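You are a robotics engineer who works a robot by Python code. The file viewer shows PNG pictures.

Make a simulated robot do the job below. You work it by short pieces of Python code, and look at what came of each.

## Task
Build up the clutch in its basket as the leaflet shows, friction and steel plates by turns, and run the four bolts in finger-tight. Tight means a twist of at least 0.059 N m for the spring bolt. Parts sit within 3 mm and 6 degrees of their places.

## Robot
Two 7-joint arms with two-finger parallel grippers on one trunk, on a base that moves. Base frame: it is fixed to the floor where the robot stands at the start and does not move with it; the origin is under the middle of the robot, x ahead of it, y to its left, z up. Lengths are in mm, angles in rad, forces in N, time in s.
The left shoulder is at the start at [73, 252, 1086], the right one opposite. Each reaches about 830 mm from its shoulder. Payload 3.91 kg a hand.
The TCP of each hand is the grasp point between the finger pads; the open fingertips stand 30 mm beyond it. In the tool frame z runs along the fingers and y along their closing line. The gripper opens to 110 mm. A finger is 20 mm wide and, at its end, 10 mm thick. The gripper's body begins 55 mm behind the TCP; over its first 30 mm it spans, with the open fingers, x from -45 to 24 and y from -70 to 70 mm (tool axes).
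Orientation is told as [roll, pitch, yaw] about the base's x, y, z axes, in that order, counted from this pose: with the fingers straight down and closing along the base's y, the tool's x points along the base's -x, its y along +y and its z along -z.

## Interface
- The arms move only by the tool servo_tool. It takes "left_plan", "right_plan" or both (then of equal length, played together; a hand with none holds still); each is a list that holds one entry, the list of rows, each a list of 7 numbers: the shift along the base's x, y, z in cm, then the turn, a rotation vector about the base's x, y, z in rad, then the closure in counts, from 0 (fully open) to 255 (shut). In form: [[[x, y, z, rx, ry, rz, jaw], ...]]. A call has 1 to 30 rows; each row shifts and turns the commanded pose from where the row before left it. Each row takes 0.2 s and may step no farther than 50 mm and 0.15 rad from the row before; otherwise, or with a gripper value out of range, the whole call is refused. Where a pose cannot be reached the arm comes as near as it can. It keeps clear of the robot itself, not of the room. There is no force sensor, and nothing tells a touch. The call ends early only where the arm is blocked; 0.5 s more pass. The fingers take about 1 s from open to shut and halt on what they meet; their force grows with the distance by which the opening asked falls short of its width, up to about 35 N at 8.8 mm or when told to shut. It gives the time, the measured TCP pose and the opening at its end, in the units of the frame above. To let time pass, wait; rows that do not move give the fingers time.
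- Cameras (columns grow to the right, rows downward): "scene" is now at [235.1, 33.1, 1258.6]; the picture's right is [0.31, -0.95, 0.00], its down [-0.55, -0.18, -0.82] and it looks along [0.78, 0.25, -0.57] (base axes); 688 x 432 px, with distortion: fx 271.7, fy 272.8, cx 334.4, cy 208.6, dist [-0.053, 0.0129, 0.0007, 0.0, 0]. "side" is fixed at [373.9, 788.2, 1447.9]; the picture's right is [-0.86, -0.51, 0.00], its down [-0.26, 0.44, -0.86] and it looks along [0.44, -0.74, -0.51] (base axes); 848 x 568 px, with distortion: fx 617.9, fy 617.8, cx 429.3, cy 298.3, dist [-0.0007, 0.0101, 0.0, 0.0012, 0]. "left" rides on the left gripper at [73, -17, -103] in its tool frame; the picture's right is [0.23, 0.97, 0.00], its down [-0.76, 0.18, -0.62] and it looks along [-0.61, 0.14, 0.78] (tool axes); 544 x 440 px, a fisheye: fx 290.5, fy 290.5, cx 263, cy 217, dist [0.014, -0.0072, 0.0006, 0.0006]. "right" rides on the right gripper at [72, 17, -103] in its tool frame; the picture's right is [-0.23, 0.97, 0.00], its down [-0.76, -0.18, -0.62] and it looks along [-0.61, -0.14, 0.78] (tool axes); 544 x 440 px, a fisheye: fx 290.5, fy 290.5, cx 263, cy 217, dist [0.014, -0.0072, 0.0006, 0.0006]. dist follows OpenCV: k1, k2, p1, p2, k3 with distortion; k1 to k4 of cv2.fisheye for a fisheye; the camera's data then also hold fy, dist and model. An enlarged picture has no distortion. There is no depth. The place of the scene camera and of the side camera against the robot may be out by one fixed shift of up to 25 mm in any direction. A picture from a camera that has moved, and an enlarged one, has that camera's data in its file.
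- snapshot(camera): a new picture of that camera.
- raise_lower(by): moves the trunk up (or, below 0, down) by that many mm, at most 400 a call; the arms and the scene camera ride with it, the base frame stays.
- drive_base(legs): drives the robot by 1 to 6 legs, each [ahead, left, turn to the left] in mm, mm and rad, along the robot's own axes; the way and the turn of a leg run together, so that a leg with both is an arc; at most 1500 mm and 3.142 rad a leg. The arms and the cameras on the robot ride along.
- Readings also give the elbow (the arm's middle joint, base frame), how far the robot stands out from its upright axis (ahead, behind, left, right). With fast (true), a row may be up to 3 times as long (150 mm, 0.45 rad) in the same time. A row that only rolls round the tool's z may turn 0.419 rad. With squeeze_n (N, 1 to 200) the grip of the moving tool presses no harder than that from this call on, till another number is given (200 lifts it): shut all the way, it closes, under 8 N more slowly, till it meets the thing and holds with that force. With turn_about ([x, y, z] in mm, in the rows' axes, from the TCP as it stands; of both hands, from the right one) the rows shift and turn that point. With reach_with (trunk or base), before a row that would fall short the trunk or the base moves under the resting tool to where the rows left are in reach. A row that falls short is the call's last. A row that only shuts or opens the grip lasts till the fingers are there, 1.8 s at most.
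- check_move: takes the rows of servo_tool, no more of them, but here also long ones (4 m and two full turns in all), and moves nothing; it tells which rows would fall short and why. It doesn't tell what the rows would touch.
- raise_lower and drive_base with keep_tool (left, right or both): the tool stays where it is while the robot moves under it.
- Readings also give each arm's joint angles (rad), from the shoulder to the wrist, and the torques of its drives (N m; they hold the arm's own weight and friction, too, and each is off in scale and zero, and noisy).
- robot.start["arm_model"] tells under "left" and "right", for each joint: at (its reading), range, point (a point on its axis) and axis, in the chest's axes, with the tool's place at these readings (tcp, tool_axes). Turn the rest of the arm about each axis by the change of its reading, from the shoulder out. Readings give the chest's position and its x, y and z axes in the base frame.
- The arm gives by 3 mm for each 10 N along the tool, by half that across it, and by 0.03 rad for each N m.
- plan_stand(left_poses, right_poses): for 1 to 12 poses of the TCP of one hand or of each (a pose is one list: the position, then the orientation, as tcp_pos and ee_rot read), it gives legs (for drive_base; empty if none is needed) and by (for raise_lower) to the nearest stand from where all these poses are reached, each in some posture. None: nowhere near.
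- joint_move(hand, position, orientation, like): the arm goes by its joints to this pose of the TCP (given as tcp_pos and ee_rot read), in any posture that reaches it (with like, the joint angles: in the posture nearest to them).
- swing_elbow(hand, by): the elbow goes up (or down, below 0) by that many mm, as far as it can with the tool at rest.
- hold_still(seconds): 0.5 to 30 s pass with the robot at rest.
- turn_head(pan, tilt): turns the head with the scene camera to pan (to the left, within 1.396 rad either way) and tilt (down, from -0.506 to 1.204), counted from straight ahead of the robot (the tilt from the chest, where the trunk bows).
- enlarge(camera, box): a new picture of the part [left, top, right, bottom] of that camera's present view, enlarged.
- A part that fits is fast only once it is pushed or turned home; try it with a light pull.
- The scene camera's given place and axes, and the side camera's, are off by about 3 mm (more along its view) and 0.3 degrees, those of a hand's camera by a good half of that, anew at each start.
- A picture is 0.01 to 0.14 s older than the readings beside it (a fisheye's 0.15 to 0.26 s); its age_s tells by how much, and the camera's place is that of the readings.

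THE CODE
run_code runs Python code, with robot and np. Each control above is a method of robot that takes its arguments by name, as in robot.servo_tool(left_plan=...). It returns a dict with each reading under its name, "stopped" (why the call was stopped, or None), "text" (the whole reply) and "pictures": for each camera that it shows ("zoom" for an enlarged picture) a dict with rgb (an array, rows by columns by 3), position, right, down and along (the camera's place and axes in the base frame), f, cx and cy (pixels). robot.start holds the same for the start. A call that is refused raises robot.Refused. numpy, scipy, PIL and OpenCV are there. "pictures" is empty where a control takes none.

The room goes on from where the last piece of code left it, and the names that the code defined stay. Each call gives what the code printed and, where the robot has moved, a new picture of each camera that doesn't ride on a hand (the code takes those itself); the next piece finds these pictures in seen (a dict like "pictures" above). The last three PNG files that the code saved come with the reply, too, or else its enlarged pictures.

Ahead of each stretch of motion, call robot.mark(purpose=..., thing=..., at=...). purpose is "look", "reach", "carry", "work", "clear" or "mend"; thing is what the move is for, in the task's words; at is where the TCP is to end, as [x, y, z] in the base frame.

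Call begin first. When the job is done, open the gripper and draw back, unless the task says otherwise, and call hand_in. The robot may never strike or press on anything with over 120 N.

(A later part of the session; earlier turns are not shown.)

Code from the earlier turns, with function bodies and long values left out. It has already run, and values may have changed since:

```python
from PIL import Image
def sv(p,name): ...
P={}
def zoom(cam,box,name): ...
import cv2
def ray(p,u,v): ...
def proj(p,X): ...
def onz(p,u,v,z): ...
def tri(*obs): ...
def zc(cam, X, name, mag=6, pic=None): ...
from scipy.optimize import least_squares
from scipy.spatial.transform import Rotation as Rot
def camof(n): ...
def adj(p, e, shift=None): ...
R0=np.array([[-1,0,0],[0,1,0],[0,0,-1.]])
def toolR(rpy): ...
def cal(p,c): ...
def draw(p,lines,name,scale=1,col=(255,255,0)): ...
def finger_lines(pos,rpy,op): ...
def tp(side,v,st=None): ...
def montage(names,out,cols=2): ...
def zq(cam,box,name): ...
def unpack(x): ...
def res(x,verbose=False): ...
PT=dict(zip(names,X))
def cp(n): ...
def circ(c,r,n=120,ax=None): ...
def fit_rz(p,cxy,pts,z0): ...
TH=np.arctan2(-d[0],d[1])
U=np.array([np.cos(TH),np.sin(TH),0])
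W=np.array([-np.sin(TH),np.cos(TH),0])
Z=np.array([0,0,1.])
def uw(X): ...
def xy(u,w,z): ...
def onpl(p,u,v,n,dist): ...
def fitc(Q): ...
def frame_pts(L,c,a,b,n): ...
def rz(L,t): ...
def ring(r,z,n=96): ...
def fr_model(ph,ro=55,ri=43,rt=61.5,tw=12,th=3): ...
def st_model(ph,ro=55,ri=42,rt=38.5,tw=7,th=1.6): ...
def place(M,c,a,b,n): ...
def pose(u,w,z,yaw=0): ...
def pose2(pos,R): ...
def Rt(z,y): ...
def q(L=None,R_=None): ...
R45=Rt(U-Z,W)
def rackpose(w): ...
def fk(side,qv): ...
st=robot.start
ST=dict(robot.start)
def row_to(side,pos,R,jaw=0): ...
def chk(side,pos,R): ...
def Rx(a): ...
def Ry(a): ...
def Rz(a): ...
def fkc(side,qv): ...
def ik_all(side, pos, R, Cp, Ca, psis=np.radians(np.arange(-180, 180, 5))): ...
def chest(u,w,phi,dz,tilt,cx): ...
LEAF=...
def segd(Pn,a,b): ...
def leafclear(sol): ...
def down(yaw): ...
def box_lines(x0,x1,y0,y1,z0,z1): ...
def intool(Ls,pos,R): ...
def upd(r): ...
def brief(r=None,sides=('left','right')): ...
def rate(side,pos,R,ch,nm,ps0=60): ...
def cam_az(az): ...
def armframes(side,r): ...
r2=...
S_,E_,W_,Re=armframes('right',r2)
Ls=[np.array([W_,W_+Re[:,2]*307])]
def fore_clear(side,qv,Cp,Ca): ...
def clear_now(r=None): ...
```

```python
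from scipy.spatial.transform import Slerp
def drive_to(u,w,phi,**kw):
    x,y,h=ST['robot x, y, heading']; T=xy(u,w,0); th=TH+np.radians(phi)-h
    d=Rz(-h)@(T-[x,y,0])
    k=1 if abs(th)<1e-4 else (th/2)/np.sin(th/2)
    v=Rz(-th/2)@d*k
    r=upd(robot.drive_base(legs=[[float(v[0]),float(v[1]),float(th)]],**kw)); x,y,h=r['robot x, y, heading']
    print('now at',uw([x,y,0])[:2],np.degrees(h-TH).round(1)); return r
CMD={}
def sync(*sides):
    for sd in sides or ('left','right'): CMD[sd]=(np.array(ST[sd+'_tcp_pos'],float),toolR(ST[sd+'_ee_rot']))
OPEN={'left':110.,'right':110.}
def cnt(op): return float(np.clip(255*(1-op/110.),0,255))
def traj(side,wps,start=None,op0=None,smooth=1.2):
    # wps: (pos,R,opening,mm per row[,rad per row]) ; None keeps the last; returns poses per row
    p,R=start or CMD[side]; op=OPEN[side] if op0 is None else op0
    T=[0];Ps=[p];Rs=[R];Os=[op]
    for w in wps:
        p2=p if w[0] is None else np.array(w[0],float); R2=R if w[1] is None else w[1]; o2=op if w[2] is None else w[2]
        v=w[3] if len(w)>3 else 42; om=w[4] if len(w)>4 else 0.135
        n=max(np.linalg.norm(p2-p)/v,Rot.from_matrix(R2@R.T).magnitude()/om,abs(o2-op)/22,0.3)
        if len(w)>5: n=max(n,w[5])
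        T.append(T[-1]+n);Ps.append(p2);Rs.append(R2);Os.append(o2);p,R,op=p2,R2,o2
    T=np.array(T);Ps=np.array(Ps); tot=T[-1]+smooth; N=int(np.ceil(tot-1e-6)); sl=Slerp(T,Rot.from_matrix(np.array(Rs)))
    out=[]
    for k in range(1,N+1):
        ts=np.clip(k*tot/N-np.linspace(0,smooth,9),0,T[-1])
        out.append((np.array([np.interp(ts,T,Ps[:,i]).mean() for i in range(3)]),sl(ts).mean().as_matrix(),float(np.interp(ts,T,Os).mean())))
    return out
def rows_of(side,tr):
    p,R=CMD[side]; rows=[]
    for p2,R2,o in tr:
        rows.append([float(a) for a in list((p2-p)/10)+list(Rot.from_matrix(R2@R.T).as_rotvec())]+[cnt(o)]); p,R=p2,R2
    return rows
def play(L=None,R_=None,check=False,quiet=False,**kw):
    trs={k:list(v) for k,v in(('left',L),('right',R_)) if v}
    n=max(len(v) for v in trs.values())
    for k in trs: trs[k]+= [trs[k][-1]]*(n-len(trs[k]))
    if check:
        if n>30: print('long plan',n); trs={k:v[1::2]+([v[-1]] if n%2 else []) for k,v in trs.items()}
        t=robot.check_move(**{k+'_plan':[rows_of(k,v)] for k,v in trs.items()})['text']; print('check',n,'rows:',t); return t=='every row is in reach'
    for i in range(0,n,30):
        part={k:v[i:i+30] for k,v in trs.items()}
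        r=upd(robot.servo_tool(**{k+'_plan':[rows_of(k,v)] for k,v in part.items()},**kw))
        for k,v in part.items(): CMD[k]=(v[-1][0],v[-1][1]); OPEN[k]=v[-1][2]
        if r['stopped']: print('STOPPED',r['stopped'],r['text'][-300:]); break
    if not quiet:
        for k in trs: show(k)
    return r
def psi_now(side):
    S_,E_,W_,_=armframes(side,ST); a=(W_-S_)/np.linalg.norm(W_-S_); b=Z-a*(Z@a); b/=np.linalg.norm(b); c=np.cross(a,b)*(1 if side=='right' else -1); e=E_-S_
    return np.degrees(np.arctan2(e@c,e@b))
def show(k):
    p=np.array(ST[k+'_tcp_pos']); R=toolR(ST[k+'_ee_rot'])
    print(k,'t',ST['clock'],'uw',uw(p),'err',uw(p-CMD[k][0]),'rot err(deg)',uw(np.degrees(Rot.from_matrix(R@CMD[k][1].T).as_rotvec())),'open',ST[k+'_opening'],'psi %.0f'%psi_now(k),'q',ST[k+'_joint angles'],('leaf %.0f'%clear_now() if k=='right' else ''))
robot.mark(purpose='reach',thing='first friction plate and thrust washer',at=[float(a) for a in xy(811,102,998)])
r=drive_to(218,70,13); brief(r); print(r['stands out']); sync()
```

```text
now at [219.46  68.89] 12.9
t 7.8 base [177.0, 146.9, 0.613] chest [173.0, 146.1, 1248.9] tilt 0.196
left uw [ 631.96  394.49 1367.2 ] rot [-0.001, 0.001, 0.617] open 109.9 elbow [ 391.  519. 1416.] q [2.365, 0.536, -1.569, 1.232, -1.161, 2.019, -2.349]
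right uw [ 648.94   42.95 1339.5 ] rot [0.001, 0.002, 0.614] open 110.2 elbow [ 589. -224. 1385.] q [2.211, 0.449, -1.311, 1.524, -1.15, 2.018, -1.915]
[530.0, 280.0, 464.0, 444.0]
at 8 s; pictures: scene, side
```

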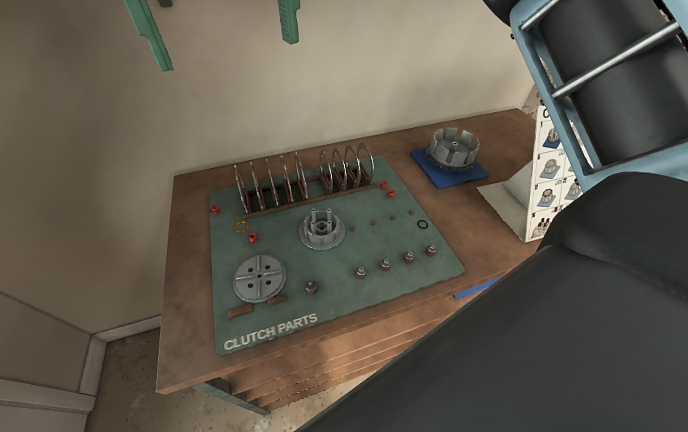

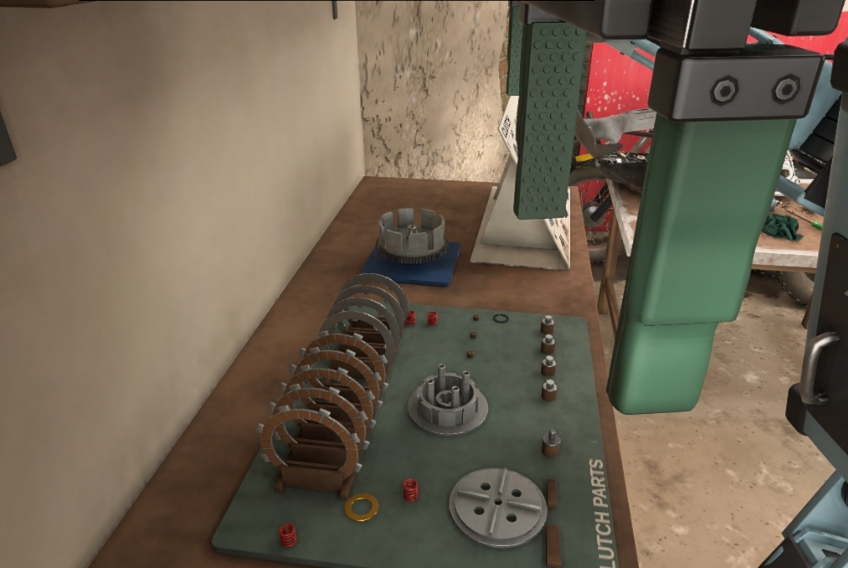

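```python
def snap(c):
    p=robot.snapshot(camera=c)['pictures'][c]; return p
def look(c,X,half,name=None):
    # enlarged, calibrated picture round the point X, +-half mm
    b=snap(c); q_=cal(b,c); X=np.array(X,float); uv=proj(q_,X)[0]; d=np.linalg.norm(X-q_['position']); h=half*b['f']/d
    H,Wd=b['rgb'].shape[:2]; hw=h*(Wd/H if c in('side','scene') else 1)
    u=np.clip(uv[0],hw,Wd-hw); v=np.clip(uv[1],h,H-h)
    p=robot.enlarge(camera=c,box=[float(max(u-hw,0)),float(max(v-h,0)),float(min(u+hw,Wd)),float(min(v+h,H))])['pictures']['zoom']
    p['cam']=c
    if name: P[name]=p
    o=cal(p,c); o['raw']=p; return o
def drawn(p,lines,scale=1,col=(255,255,0)):
    draw(p,lines,'/tmp/_d.png',scale,col); return np.array(Image.open('/tmp/_d.png'))
def cross(X,s=2): X=np.array(X); return [np.array([X-s*U,X+s*U]),np.array([X-s*W,X+s*W])]
marks=sum([cross(PT[k]) for k in PT],[])
a=look('scene',xy(740,30,900),130,'c4'); b=look('right',xy(700,30,900),120,'r4')
montage([drawn(a,marks),drawn(b,marks)],'o1.png')
R45=Rt(U-Z,W); F1=xy(862,102,947)
pre=F1-110*R45[:,2]
tl=traj('left',[(xy(700,200,1130),None,70),(pre,R45,26,32)]) 
tl=traj('left',[(xy(720,170,1120),Slerp([0,1],Rot.from_matrix([CMD['left'][1],R45]))(0.8).as_matrix(),45),(pre,R45,26,30)])
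play(L=tl,check=True)
```

```text
check 14 rows: every row is in reach
at 8 s; pictures: scene, side, _d.png, o1.png
```

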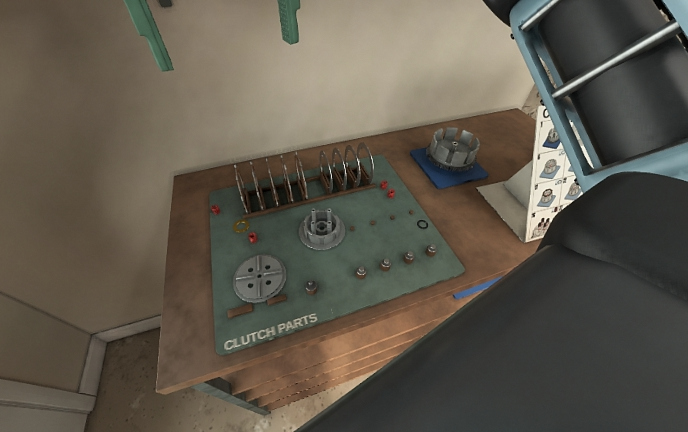

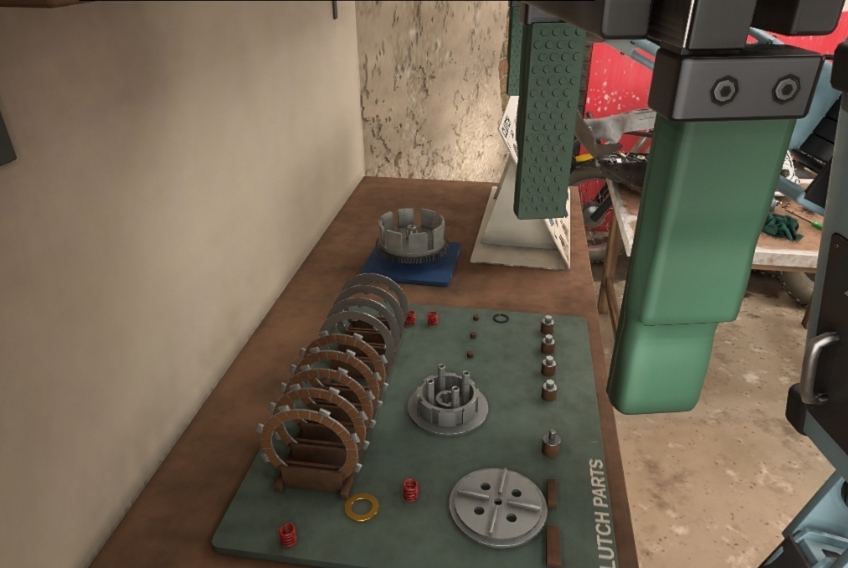

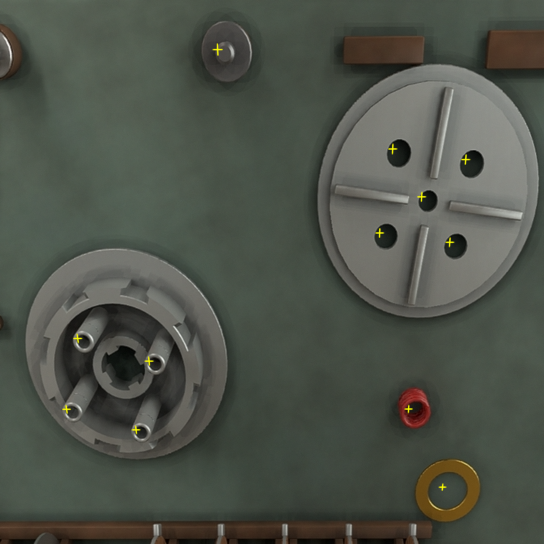

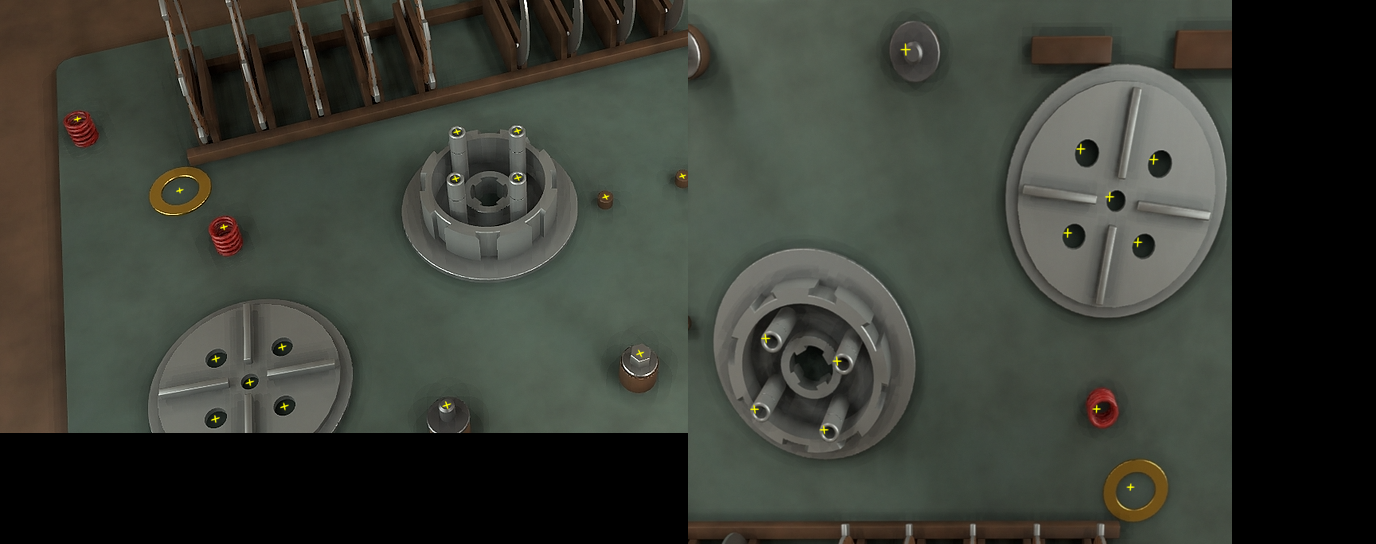

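```python
def drawn(p,lines,scale=1,col=(255,255,0)):
    im=np.ascontiguousarray(p['rgb']).copy()
    if scale!=1: im=cv2.resize(im,None,fx=scale,fy=scale,interpolation=cv2.INTER_CUBIC)
    for L in lines:
        c=col
        if isinstance(L,tuple): L,c=L
        uv=(proj(p,L)+0.5)*scale-0.5
        if np.abs(uv).max()>1e5: continue
        cv2.polylines(im,[np.round(uv*16).astype(np.int32)],False,c,1,cv2.LINE_AA,4)
    return im
def draw(p,lines,name,scale=1,col=(255,255,0)): Image.fromarray(drawn(p,lines,scale,col)).save(name)
def fing(side): return [(L,(0,255,255)) for L in finger_lines(np.array(ST[side+'_tcp_pos']),ST[side+'_ee_rot'],ST[side+'_opening'])]
robot.mark(purpose='reach',thing='first friction plate',at=[float(a) for a in F1-72*R45[:,2]])
r=play(L=tl); brief(r,())
M1=place(fr_model(np.pi/8,ro=55.5),F1,-U,Z,W)
a=look('left',F1-55*R45[:,2],50,'l5'); b=look('scene',F1-55*R45[:,2],60,'c5')
montage([drawn(a,M1+fing('left')),drawn(b,M1+fing('left'))],'o1.png')
```

```text
left t 11.5 uw [ 784.56  100.24 1024.9 ] err [ 0.34 -1.76  0.12] rot err(deg) [ 0.12 -0.09  0.03] open 25.8 psi 65 q [1.904, -0.054, -2.009, 1.408, -2.234, 1.0, -1.543] 
t 11.5 base [177.0, 147.0, 0.613] chest [173.7, 146.6, 1248.9] tilt 0.199
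at 12 s; pictures: scene, side, o1.png
```

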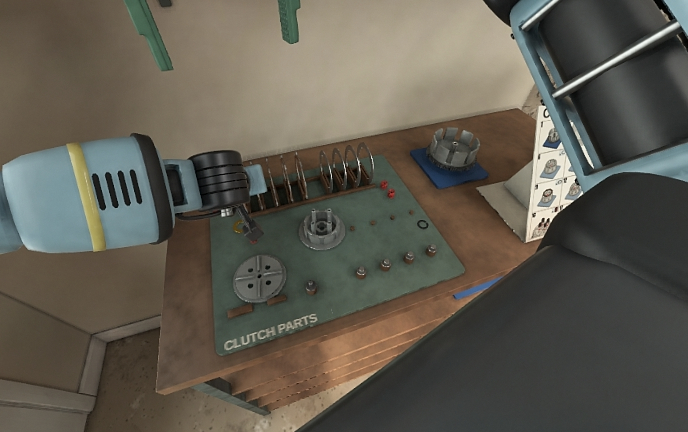

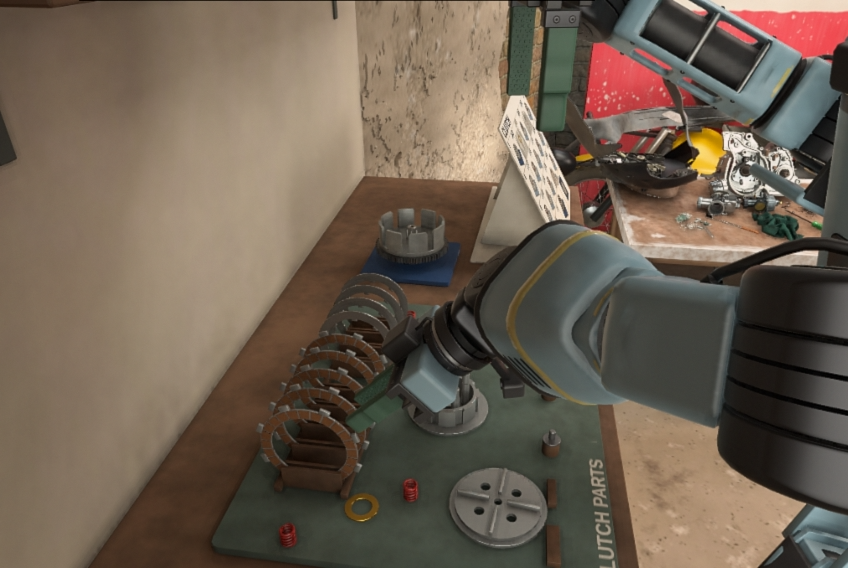

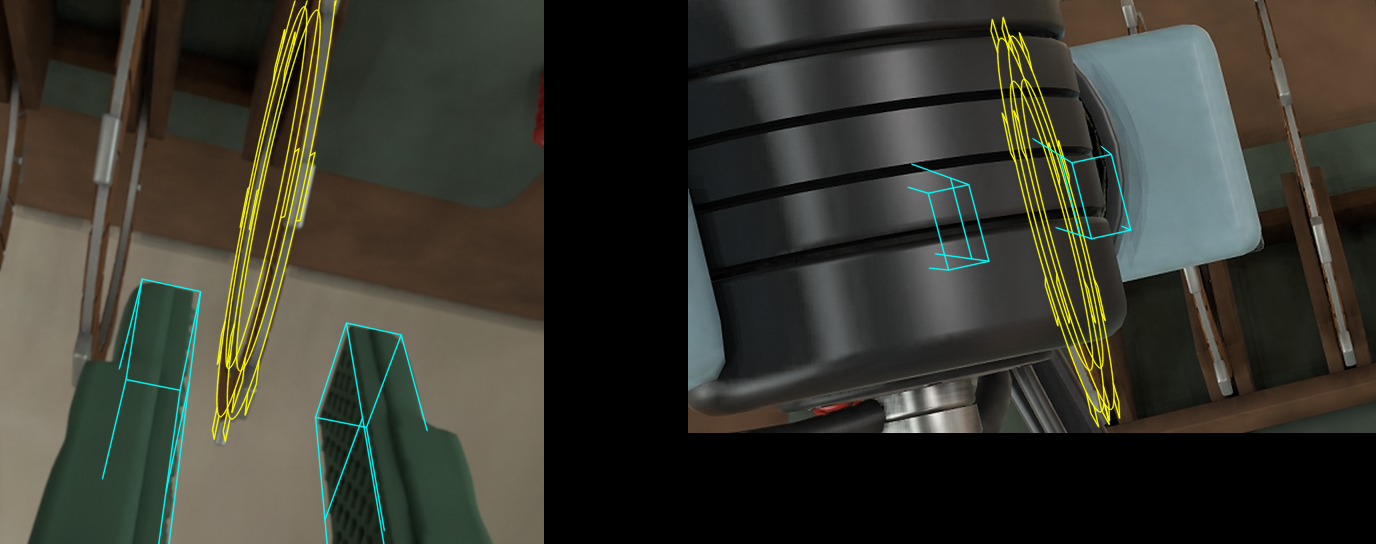

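```python
sync('left')
g=F1-73*R45[:,2]+0.2*W
robot.mark(purpose='reach',thing='first friction plate',at=[float(a) for a in g])
tl=traj('left',[(g,R45,14,14)])
tl+= [(g,R45,14),(g,R45,0)]
r=play(L=tl)
a=look('left',F1-55*R45[:,2],50,'l6'); b=look('side',F1,70,'s6')
montage([drawn(a,M1+fing('left')),drawn(b,M1+fing('left'))],'o1.png')
```

```text
left t 13.3 uw [810.85 104.82 998.4 ] err [ 0.47  2.62 -0.22] rot err(deg) [-0.16  0.08  0.09] open 1.8 psi 65 q [1.833, -0.093, -2.032, 1.257, -2.238, 0.922, -1.602]
at 13 s; pictures: scene, side, o1.png
```

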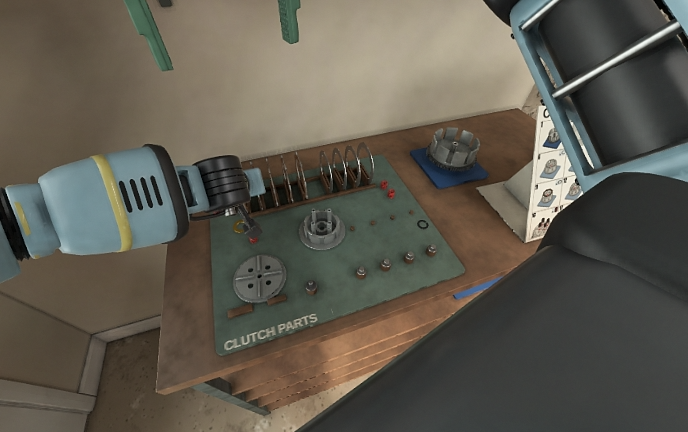

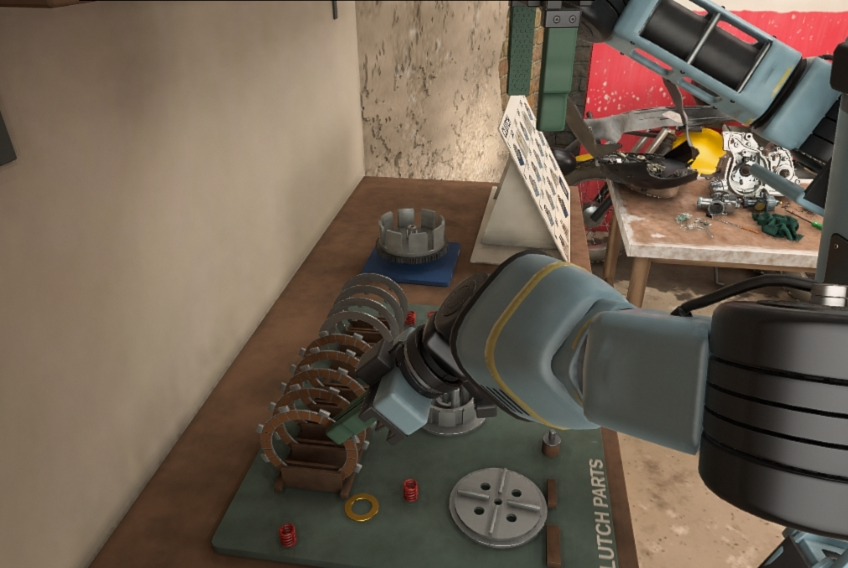

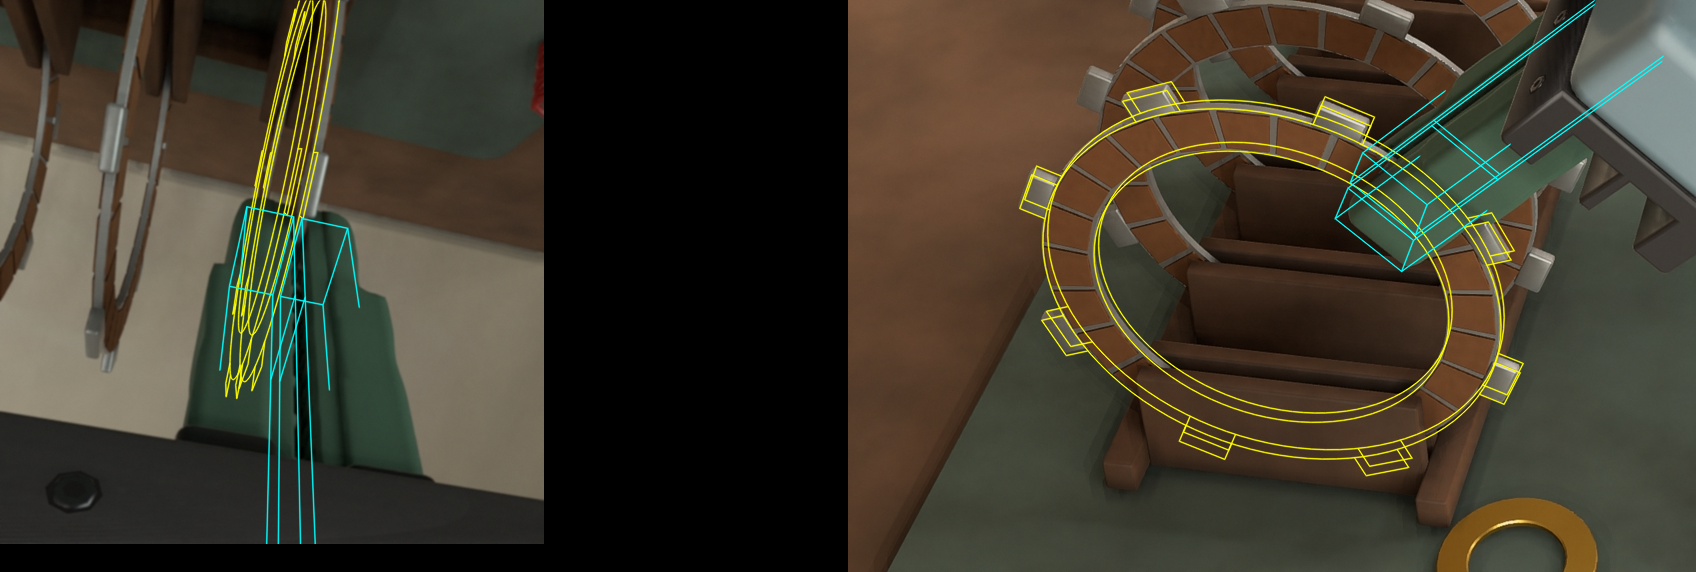

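```python
def camR(p): 
    A=np.array([p['right'],p['down'],p['along']],float).T; U_,_,Vt=np.linalg.svd(A); return U_@Vt
def camtool(p,pos,R): return R.T@(p['position']-pos), np.degrees(Rot.from_matrix(R.T@camR(p)).as_rotvec())
print('start',camtool(P['left0'],np.array(st['left_tcp_pos']),toolR(st['left_ee_rot'])))
print('l5',camtool(P['l5'],xy(784.56,100.24,1024.9),R45))
print('l6',camtool(P['l6'],np.array(ST['left_tcp_pos']),toolR(ST['left_ee_rot'])),camtool(P['l6'],np.array(ST['left_tcp_pos']),R45))
print('cam delta',uw(P['l6']['position']-P['l5']['position']),'commanded',uw(g-xy(784.56,100.24,1024.9)))
print('right start',camtool(P['right0'],np.array(st['right_tcp_pos']),toolR(st['right_ee_rot'])))
print('right now',camtool(snap('right'),np.array(ST['right_tcp_pos']),toolR(ST['right_ee_rot'])))
for sd in('left','right'):
    Cp=np.array(ST['chest position']); Ca=np.array(ST['chest axes']).T
    print(sd,'fk',uw(Cp+Ca@fkc(sd,ST[sd+'_joint angles'])[3]),uw(ST[sd+'_tcp_pos']))
print(uw(snap('right')['position']),uw(P['r4']['position']))
```

```text
start (array([  70.38,  -16.07, -101.52]), array([-32.47, -25.89,  73.63]))
l5 (array([  71.71,  -16.15, -102.83]), array([-32.61, -25.97,  73.9 ]))
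l6 (array([  73.98,  -16.86, -102.51]), array([-32.59, -25.79,  73.79])) (array([  73.78,  -17.01, -102.63]), array([-32.52, -25.69,  73.62]))
cam delta [ 24.97   3.72 -28.1 ] commanded [ 25.82   1.96 -26.28]
right start (array([  72.13,   17.25, -104.62]), array([-27.4 , -34.42,  98.76]))
right now (array([  72.32,   16.84, -103.77]), array([-27.5 , -34.62,  98.75]))
left fk [810.47 104.67 999.11] [810.85 104.82 998.4 ]
right fk [ 649.17   42.32 1340.34] [ 649.28   43.24 1339.3 ]
[ 575.21   43.63 1443.2 ] [ 574.74   43.28 1443.4 ]
at 13 s; pictures: none, as the robot has not moved
```

```python
TC={}
def withpose(p,pos,R,c):
    q_=dict(p); t,Rc=TC[c]; q_['position']=pos+R@t; q_['right'],q_['down'],q_['along']=(R@Rc).T; return q_
def calib(c,rv0,t0,obs):
    def f(x):
        TC[c]=(x[:3],Rot.from_rotvec(np.radians(rv0)).as_matrix()@Rot.from_rotvec(np.radians(x[3:6])).as_matrix()); out=[]
        for pn,Xt,uv in obs:
            q_=withpose(P[pn],np.zeros(3),np.eye(3),c); Xt=np.array(Xt,float)
            out+=list((proj(q_,Xt)[0]-uv)*np.dot(Xt-q_['position'],q_['along'])/q_['f']/0.3)
        return np.r_[out,(x[:3]-t0)/2,x[3:6]/0.2]
    s=least_squares(f,np.r_[t0,0,0,0]); rr=f(s.x); print(c,s.x,(rr[:-6]*0.3).round(2))
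calib('right',[-27.45,-34.52,98.75],np.array([72,17,-103.]),[('r_fB',[10,-55.6,30],(323,102)),('r_fB',[-10,-55.6,30],(388,222)),('r_fA',[10,55.6,30],(77,160)),('r_fA',[-10,55.6,30],(76,291))])
calib('left',[-32.55,-25.85,73.75],np.array([73,-17,-103.]),[('l0_pp',[10,55.5,30],(387,330)),('l0_pp',[-10,55.5,30],(339,416)),('l0_bolts',[10,-55.5,30],(358,228)),('l0_bolts',[-10,-55.5,30],(357,323)),('l5',[10,13.5,30],(349,326)),('l5',[-10,13.5,30],(318,418)),('l5',[10,-13.5,30],(194,293))])
def look(c,X,half,name=None):
    b=snap(c); hand=c in('left','right')
    fix=(lambda p: withpose(p,*CMD[c],c)) if hand else (lambda p: cal(p,c))
    q_=fix(b); X=np.array(X,float); uv=proj(q_,X)[0]; d=np.linalg.norm(X-q_['position']); h=half*b['f']/d
    H,Wd=b['rgb'].shape[:2]; hw=h*(1 if hand else Wd/H)
    u=np.clip(uv[0],hw,Wd-hw); v=np.clip(uv[1],h,H-h)
    p=robot.enlarge(camera=c,box=[float(max(u-hw,0)),float(max(v-h,0)),float(min(u+hw,Wd)),float(min(v+h,H))])['pictures']['zoom']
    o=fix(p); o['raw']=p; o['cam']=c
    if hand: o['cmd']=CMD[c]; o['read']=(np.array(ST[c+'_tcp_pos']),toolR(ST[c+'_ee_rot']))
    if name: V[name]=o
    return o
V={}
def fing(side):
    return [(L,(0,255,255)) for L in intool([l@R0 for l in finger_lines(np.zeros(3),[0,0,0],ST[side+'_opening']+1)],*CMD[side])]
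# left hand lifts the plate and waits at the left; right hand comes down over the washer
def wait_pose(): return xy(640,330,1090)
gl=CMD['left'][0]
tl=traj('left',[(gl+40*Z,None,0,16),(gl+xy(-110,0,70),None,0,36),(xy(620,330,1110),None,0,40)])
WA=xy(800.5,125.5,890)
RW=cam_az(120)
tr=traj('right',[(None,None,None,42,.135,8),(xy(760,100,1120),cam_az(130),70,36),(WA+Z*(30+45),RW,50,30)])
print(len(tl),len(tr)); 
for k in range(0,len(tr),2): print(k,uw(tl[min(k,len(tl)-1)][0]).round(),uw(tr[k][0]).round())
play(L=tl,R_=tr,check=True)
```

```text
right [  72.39   16.38 -103.2    -0.03   -0.01   -0.1 ] [-0.04 -0.3   0.09  0.41 -0.03  0.   -0.03 -0.11]
left [  73.97  -18.48 -104.42   -0.05   -0.11   -0.09] [-0.12 -0.32 -0.3   0.59 -0.14  0.05 -0.09  0.48  0.2  -0.41  0.06  0.05  0.35 -0.45]
13 23
0 [ 810.  102. 1005.] [ 649.   43. 1340.]
2 [ 806.  102. 1036.] [ 649.   43. 1340.]
4 [ 744.  102. 1057.] [ 649.   43. 1340.]
6 [ 691.  129. 1074.] [ 649.   43. 1340.]
8 [ 665.  204. 1087.] [ 654.   45. 1330.]
10 [ 638.  278. 1101.] [ 680.   59. 1278.]
12 [ 620.  330. 1110.] [ 707.   73. 1225.]
14 [ 620.  330. 1110.] [ 734.   87. 1171.]
16 [ 620.  330. 1110.] [ 760.  100. 1118.]
18 [ 620.  330. 1110.] [ 775.  110. 1061.]
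20 [ 620.  330. 1110.] [ 790.  119. 1004.]
22 [ 620.  330. 1110.] [800. 126. 965.]
check 23 rows: every row is in reach
at 13 s; pictures: scene, side
```

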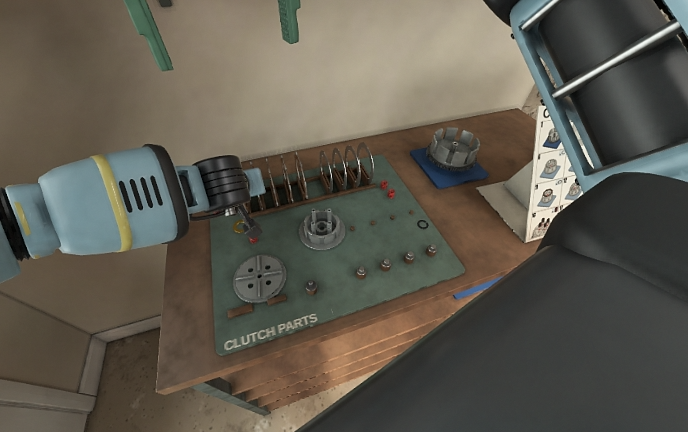

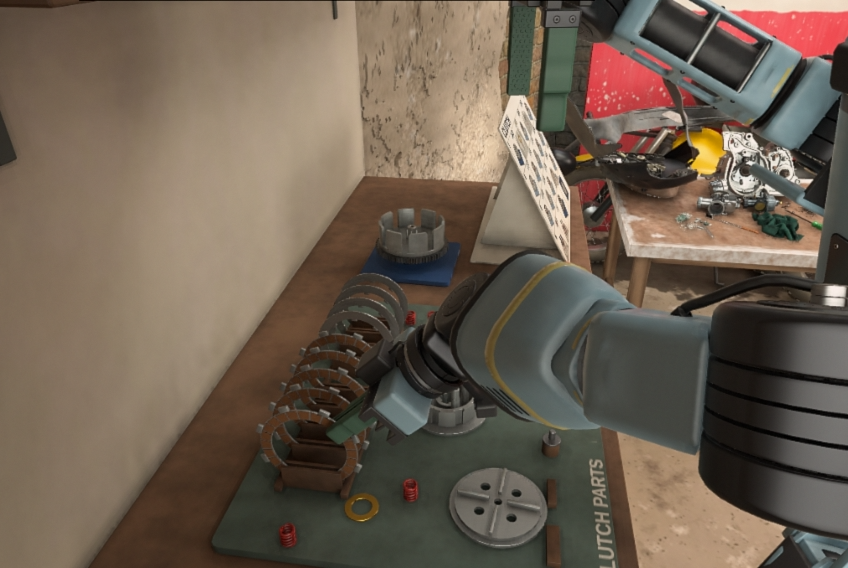

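```python
tl=traj('left',[(gl+40*Z,None,0,16),(gl+xy(-110,0,62),None,0,36),(xy(640,330,1080),None,0,40)])
tr=traj('right',[(None,None,None,42,.135,7),(xy(765,105,1110),cam_az(128),70,38),(WA+Z*(30+28),RW,50,28)])
robot.mark(purpose='reach',thing='thrust washer',at=[float(a) for a in WA+Z*29])
r=play(L=tl,R_=tr)
def wash_model(c,ro=19,ri=11.9): return [circ(c,ro),circ(c,ri)]
a=look('right',WA+10*Z,45,'r7'); b=look('side',WA+15*Z,45,'s7')
montage([drawn(a,wash_model(WA)+fing('right')),drawn(b,wash_model(WA)+fing('right'))],'o1.png')
```

```text
left t 18.4 uw [ 642.63  329.5  1080.1 ] err [ 2.63 -0.5   0.1 ] rot err(deg) [-0.08  0.08  0.17] open 1.8 psi 66 q [2.208, 0.744, -2.183, 2.253, -2.391, 0.99, -1.515] 
right t 18.4 uw [801.   126.14 947.7 ] err [ 0.5   0.64 -0.3 ] rot err(deg) [-0.16  0.17  0.21] open 51.2 psi 74 q [1.721, 0.119, -1.894, 0.92, -1.4, 1.286, -1.089] leaf 337
at 18 s; pictures: scene, side, o1.png
```

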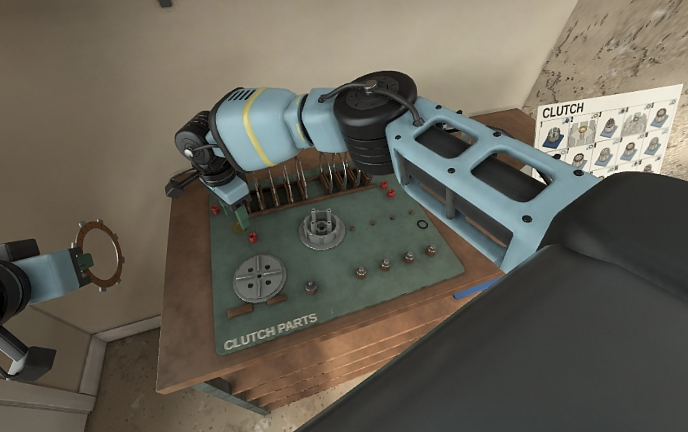

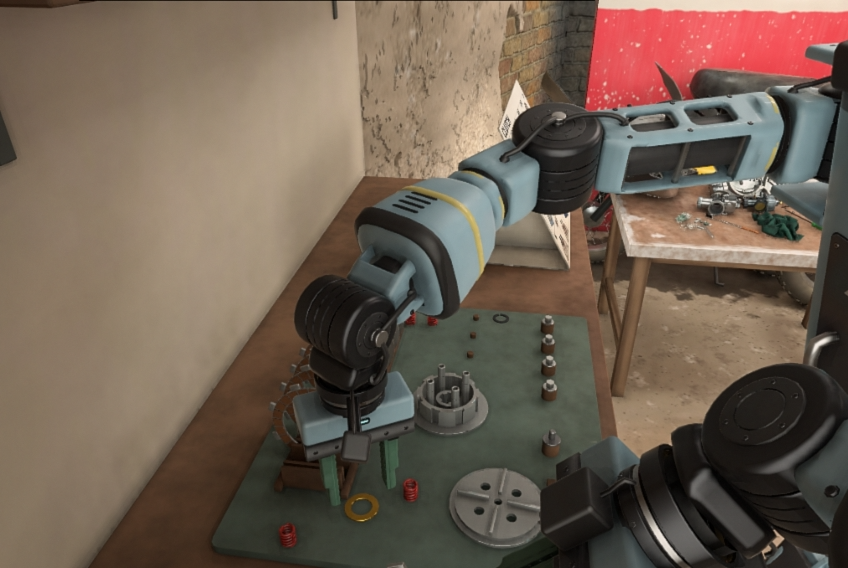

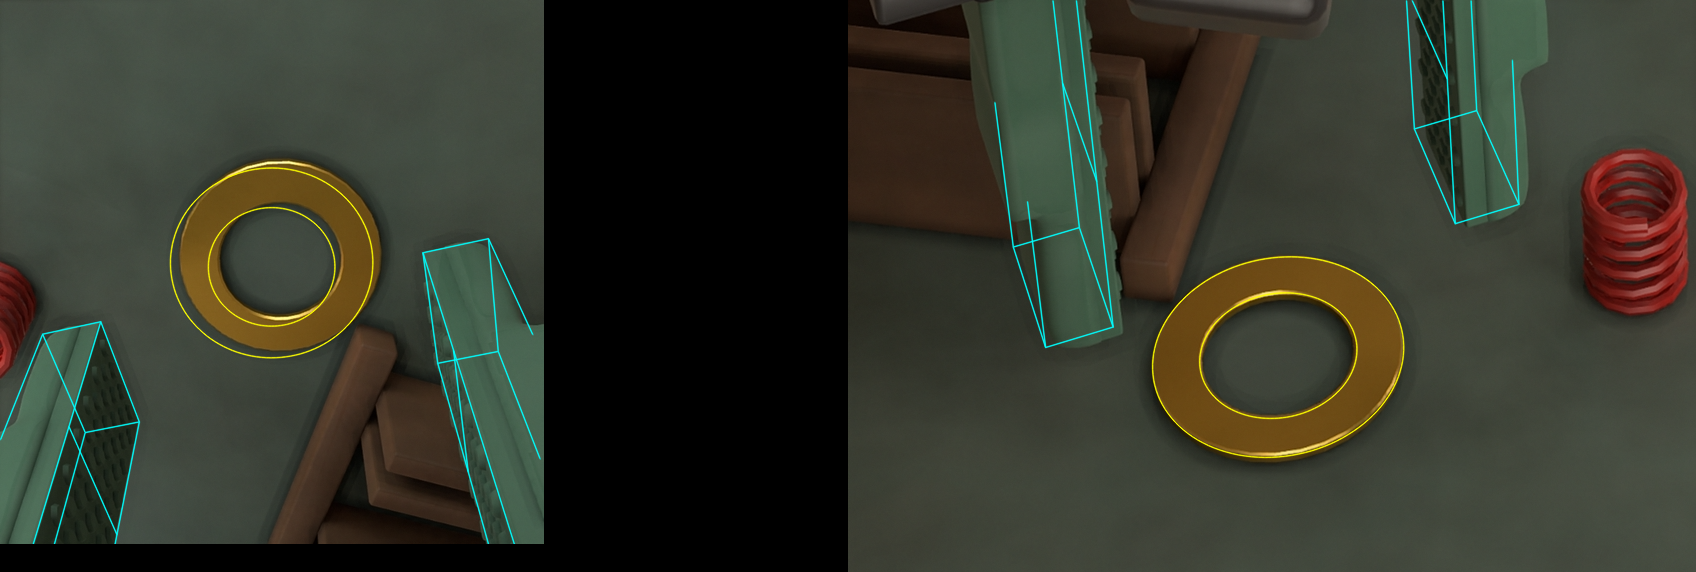

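```python
from scipy.ndimage import map_coordinates, gaussian_filter
def prep(p,sig=1.0):
    if p.get('_sig')!=sig:
        im=np.sqrt(p['rgb'].astype(np.float32)*255); p['_im']=np.stack([gaussian_filter(im[...,k],sig) for k in range(3)]); p['_sig']=sig
    return p['_im']
def find_edges(p,X,Tn,rng,thr=1.2):
    # X: 3D points, Tn: 3D tangents; returns edge pixels, normals, ok, strength
    im=prep(p); uv=proj(p,X); t=proj(p,X+0.2*Tn)-uv; t/=np.linalg.norm(t,axis=1)[:,None]+1e-9; n=np.c_[-t[:,1],t[:,0]]
    s=np.arange(-rng-1,rng+1.01,0.5); prof=0
    for o in(-2,0,2):
        pts=uv[:,None,:]+s[None,:,None]*n[:,None,:]+o*t[:,None,:]
        prof=prof+np.stack([map_coordinates(im[k],[pts[...,1],pts[...,0]],order=1,mode='nearest') for k in range(3)],-1)/3
    g=np.linalg.norm(prof[:,2:]-prof[:,:-2],axis=-1)/np.sqrt(3); sc=s[1:-1]
    gw=g*np.exp(-0.5*(sc/(rng*0.9))**2)
    pk=(g[:,1:-1]>=g[:,:-2])&(g[:,1:-1]>=g[:,2:]); gw=gw[:,1:-1]*pk
    i=gw.argmax(1)+1; k=np.arange(len(X)); a,b,c=g[k,i-1],g[k,i],g[k,i+1]
    off=sc[i]+0.5*np.clip(0.5*(a-c)/(a-2*b+c-1e-9),-1,1)
    H,Wd=im.shape[1:]; ok=(b>thr)&(gw.max(1)>0)&(uv[:,0]>rng)&(uv[:,0]<Wd-rng)&(uv[:,1]>rng)&(uv[:,1]<H-rng)
    return uv+off[:,None]*n,n,ok,b
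def efit(pics,model,x0,prior=None,rngs=(2.5,1.2,0.6),verbose=True):
    # model(x,p,x_ref)->(X,T); visibility is decided with x_ref ; rngs in mm
    x=np.array(x0,float); x00=x.copy()
    for rg in rngs:
        Es=[]; xr=x.copy()
        for p in pics:
            X,Tn=model(x,p,xr); mmpp=np.mean((X-p['position'])@p['along'])/p['f']; e,n,ok,b=find_edges(p,X,Tn,max(rg/mmpp,2)); Es.append((p,e,n,ok,mmpp))
        def f(y):
            out=[(((proj(p,model(y,p,xr)[0])-e)*n).sum(1)*mm)[ok]/max(0.12,rg/6) for p,e,n,ok,mm in Es]
            if prior is not None: out.append((y-x00)/np.array(prior))
            return np.concatenate(out)
        s=least_squares(f,x,loss='cauchy',f_scale=1.0,diff_step=None,x_scale=1.0); x=s.x
    if verbose:
        for p,e,n,ok,mm in Es:
            d=((proj(p,model(x,p,xr)[0])-e)*n).sum(1)*mm; print('   fit',p.get('cam'),'pts',len(ok),'found',ok.sum(),'inl',(ok&(np.abs(d)<0.2)).sum(),'med %.2f'%np.median(np.abs(d[ok])))
    return x
def ring_sil(c,R,r,h,inner,cam,cref=None,Rref=None,n=72,mask=None):
    # silhouette of a cylinder wall; top face at c, depth h downwards (along -R[:,2])
    t=np.arange(n)*2*np.pi/n; e=np.c_[np.cos(t),np.sin(t),0*t]; cref=c if cref is None else cref; Rref=R if Rref is None else Rref
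    N=e@Rref.T; vis=((cam-(cref+r*N))*N).sum(1)*(-1 if inner else 1)>0
    L=r*e; L[:,2]=-h*vis
    m=np.ones(n,bool) if mask is None else mask(t)
    return (c+L@R.T)[m],(np.c_[-np.sin(t),np.cos(t),0*t]@R.T)[m]
def cat(*a): return np.concatenate([x[0] for x in a]),np.concatenate([x[1] for x in a])
I3=np.eye(3)
def wm(x,p,xr):
    c=xy(*x[:3]);cr=xy(*xr[:3])
    return cat(ring_sil(c,I3,x[3],x[5],False,p['position'],cr),ring_sil(c,I3,x[4],x[5],True,p['position'],cr))
xs=efit([V['s7']],wm,[800.5,125.5,890,19,11.9,1.5],prior=[5,5,.01,1,1,1]); print('side',xs)
xr_=efit([V['r7']],wm,[801.5,127,890,xs[3],xs[4],xs[5]],prior=[5,5,5,.003,.003,.003]); print('hand',xr_)
xr2=efit([V['r7']],wm,[801.5,127,890,xs[3],xs[4],xs[5]],prior=[5,5,.003,1,1,1]); print('hand z fixed',xr2)
```

```text
fit side pts 144 found 144 inl 144 med 0.04
side [800.61 125.35 890.    18.94  11.5    0.06]
   fit right pts 144 found 144 inl 144 med 0.03
hand [801.82 126.71 888.46  18.94  11.5    0.06]
   fit right pts 144 found 144 inl 144 med 0.03
hand z fixed [801.6  127.4  890.    18.78  11.36  -0.09]
at 18 s; pictures: none, as the robot has not moved
```

```python
g=xy(801.8,126.7,886.0+30)
robot.mark(purpose='reach',thing='thrust washer',at=[float(a) for a in g])
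tr=traj('right',[(g+6*Z,RW,46,14),(g,RW,46,5)]); tr+=[(g,RW,46),(g,RW,0)]
r=play(R_=tr,squeeze_n=15)
c=xy(801.8,126.7,888.5)
a=look('right',c,32,'r8'); b=look('side',WA+5*Z,30,'s8')
montage([drawn(a,wash_model(c)+fing('right')),drawn(b,wash_model(WA))],'o1.png')
```

```text
right t 20.4 uw [801.82 126.56 920.9 ] err [ 0.02 -0.14  4.9 ] rot err(deg) [ 0.06 -0.1   0.09] open 37.0 psi 74 q [1.667, 0.091, -1.902, 0.85, -1.417, 1.251, -1.119] leaf 344
at 20 s; pictures: scene, side, o1.png
```

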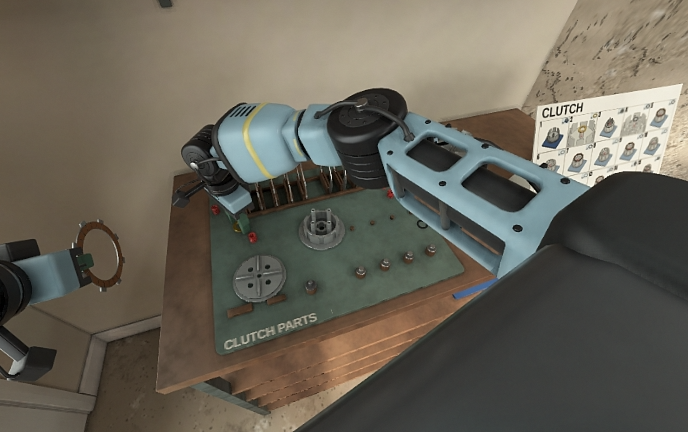

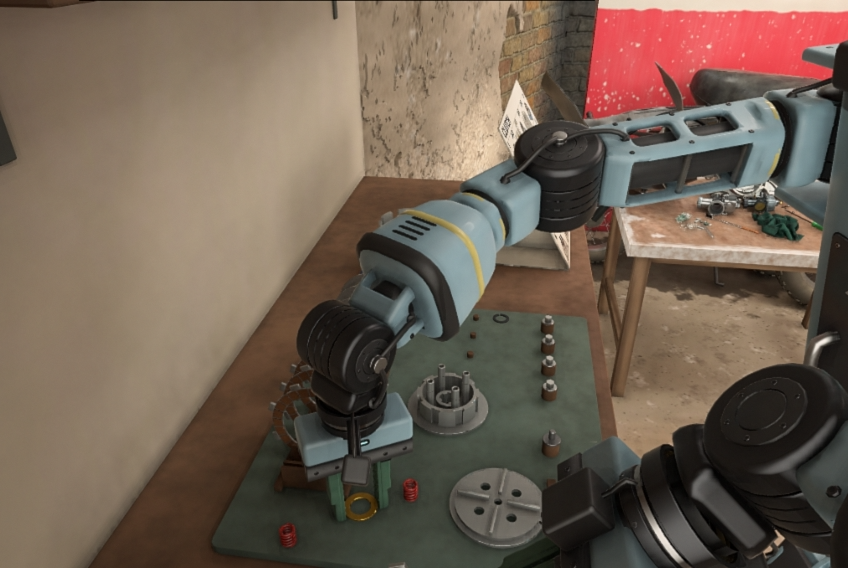

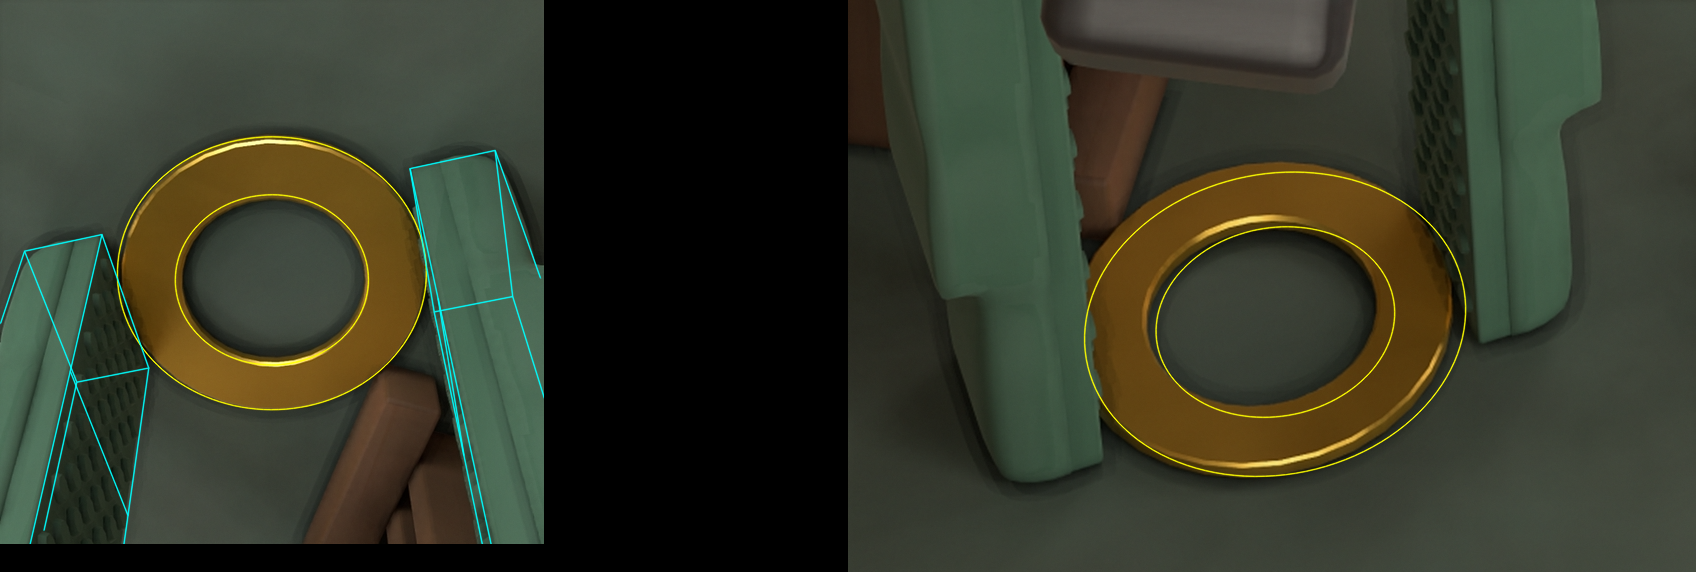

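```python
robot.mark(purpose='carry',thing='thrust washer',at=[float(a) for a in xy(847,-479,985)])
tr=traj('right',[(g+15*Z,RW,0,10),(g+xy(-10,5,80),RW,0,35),(xy(770,100,1070),cam_az(115),0,42)])
r=play(R_=tr)
a=look('right',CMD['right'][0]-28*Z,32,'r9')
Image.fromarray(drawn(a,wash_model(CMD['right'][0]-27.5*Z)+fing('right'))).save('o1.png')
if ST['right_opening']>30:
    b0=ST['robot x, y, heading']
    r=drive_to(218,-210,13); b1=ST['robot x, y, heading']; brief(r)
```

```text
right t 22.2 uw [ 769.94   99.1  1071.3 ] err [-0.06 -0.9   1.3 ] rot err(deg) [0.06 0.28 0.05] open 36.9 psi 73 q [1.965, 0.298, -1.855, 1.274, -1.316, 1.417, -0.855] leaf 304
now at [ 220.   -209.57] 12.9
t 25.6 base [283.0, -110.6, 0.613] chest [278.6, -114.9, 1249.1] tilt 0.196
left uw [ 639.31   50.56 1080.7 ] rot [-0.002, -0.784, 0.393] open 1.8 elbow [ 370.  296. 1341.] q [2.208, 0.745, -2.183, 2.253, -2.389, 0.99, -1.517]
right uw [ 768.93 -180.25 1071.1 ] rot [-0.004, 0.003, -0.745] open 36.9 elbow [ 619. -448. 1301.] q [1.963, 0.297, -1.855, 1.271, -1.316, 1.417, -0.855]
at 26 s; pictures: scene, side, o1.png
```

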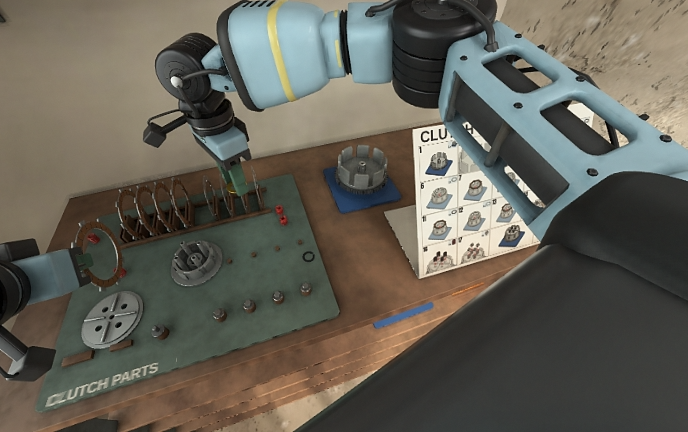

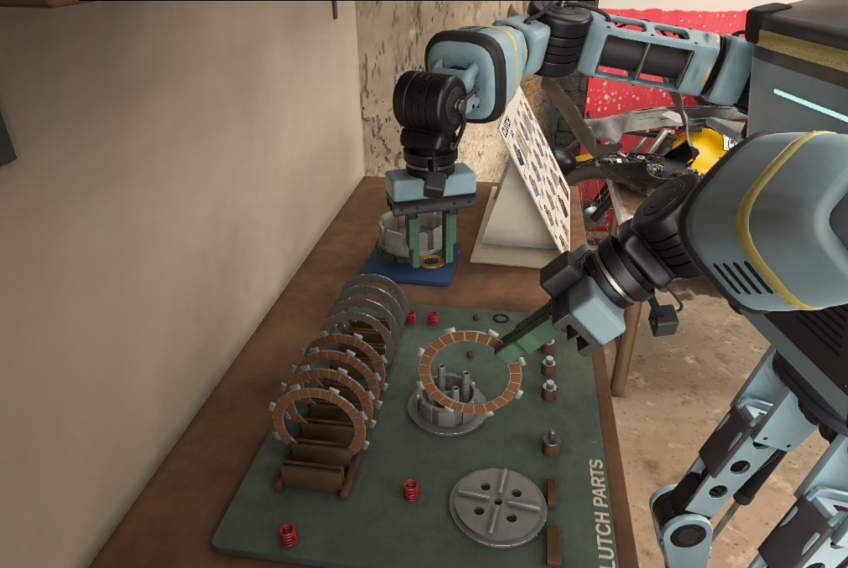

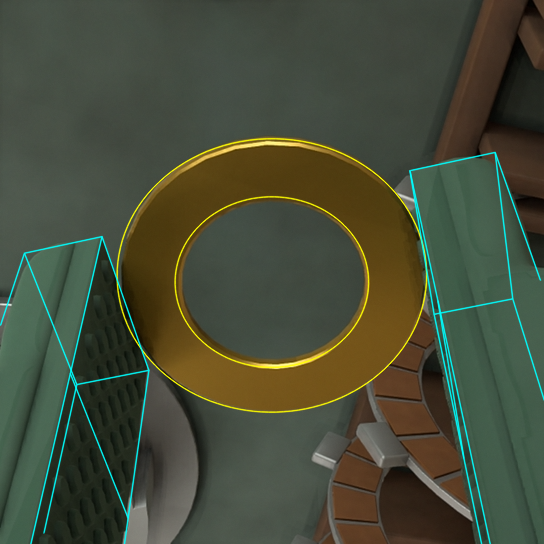

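```python
CMD['right']=(np.array(ST['right_tcp_pos']),CMD['right'][1]); CMD['left']=(np.array(ST['left_tcp_pos']),CMD['left'][1])
a=look('scene',xy(847,-479,945),80,'cb1'); Image.fromarray(cv2.resize(a['rgb'],None,fx=1.6,fy=1.6,interpolation=cv2.INTER_CUBIC)).save('o1.png')
V['sb0']=cp('s6_bask'); V['sb0']['cam']='side'
def topview(p,c,half,ppm=4):
    # rectify onto the horizontal plane through c: up = +u, left = +w
    g_=np.arange(-half,half,1/ppm); A,B=np.meshgrid(-g_,-g_,indexing='ij')
    X=np.array(c)+A.reshape(-1,1)*U+B.reshape(-1,1)*W; uv=proj(p,X).reshape(len(g_),len(g_),2).astype(np.float32)
    return cv2.remap(p['rgb'],uv[...,0],uv[...,1],cv2.INTER_CUBIC)
montage([topview(V['sb0'],xy(847,-479,969.7),70),topview(V['cb1'],xy(847,-479,969.7),70)],'o2.png')
```

```text
at 26 s; pictures: o1.png, o2.png
```

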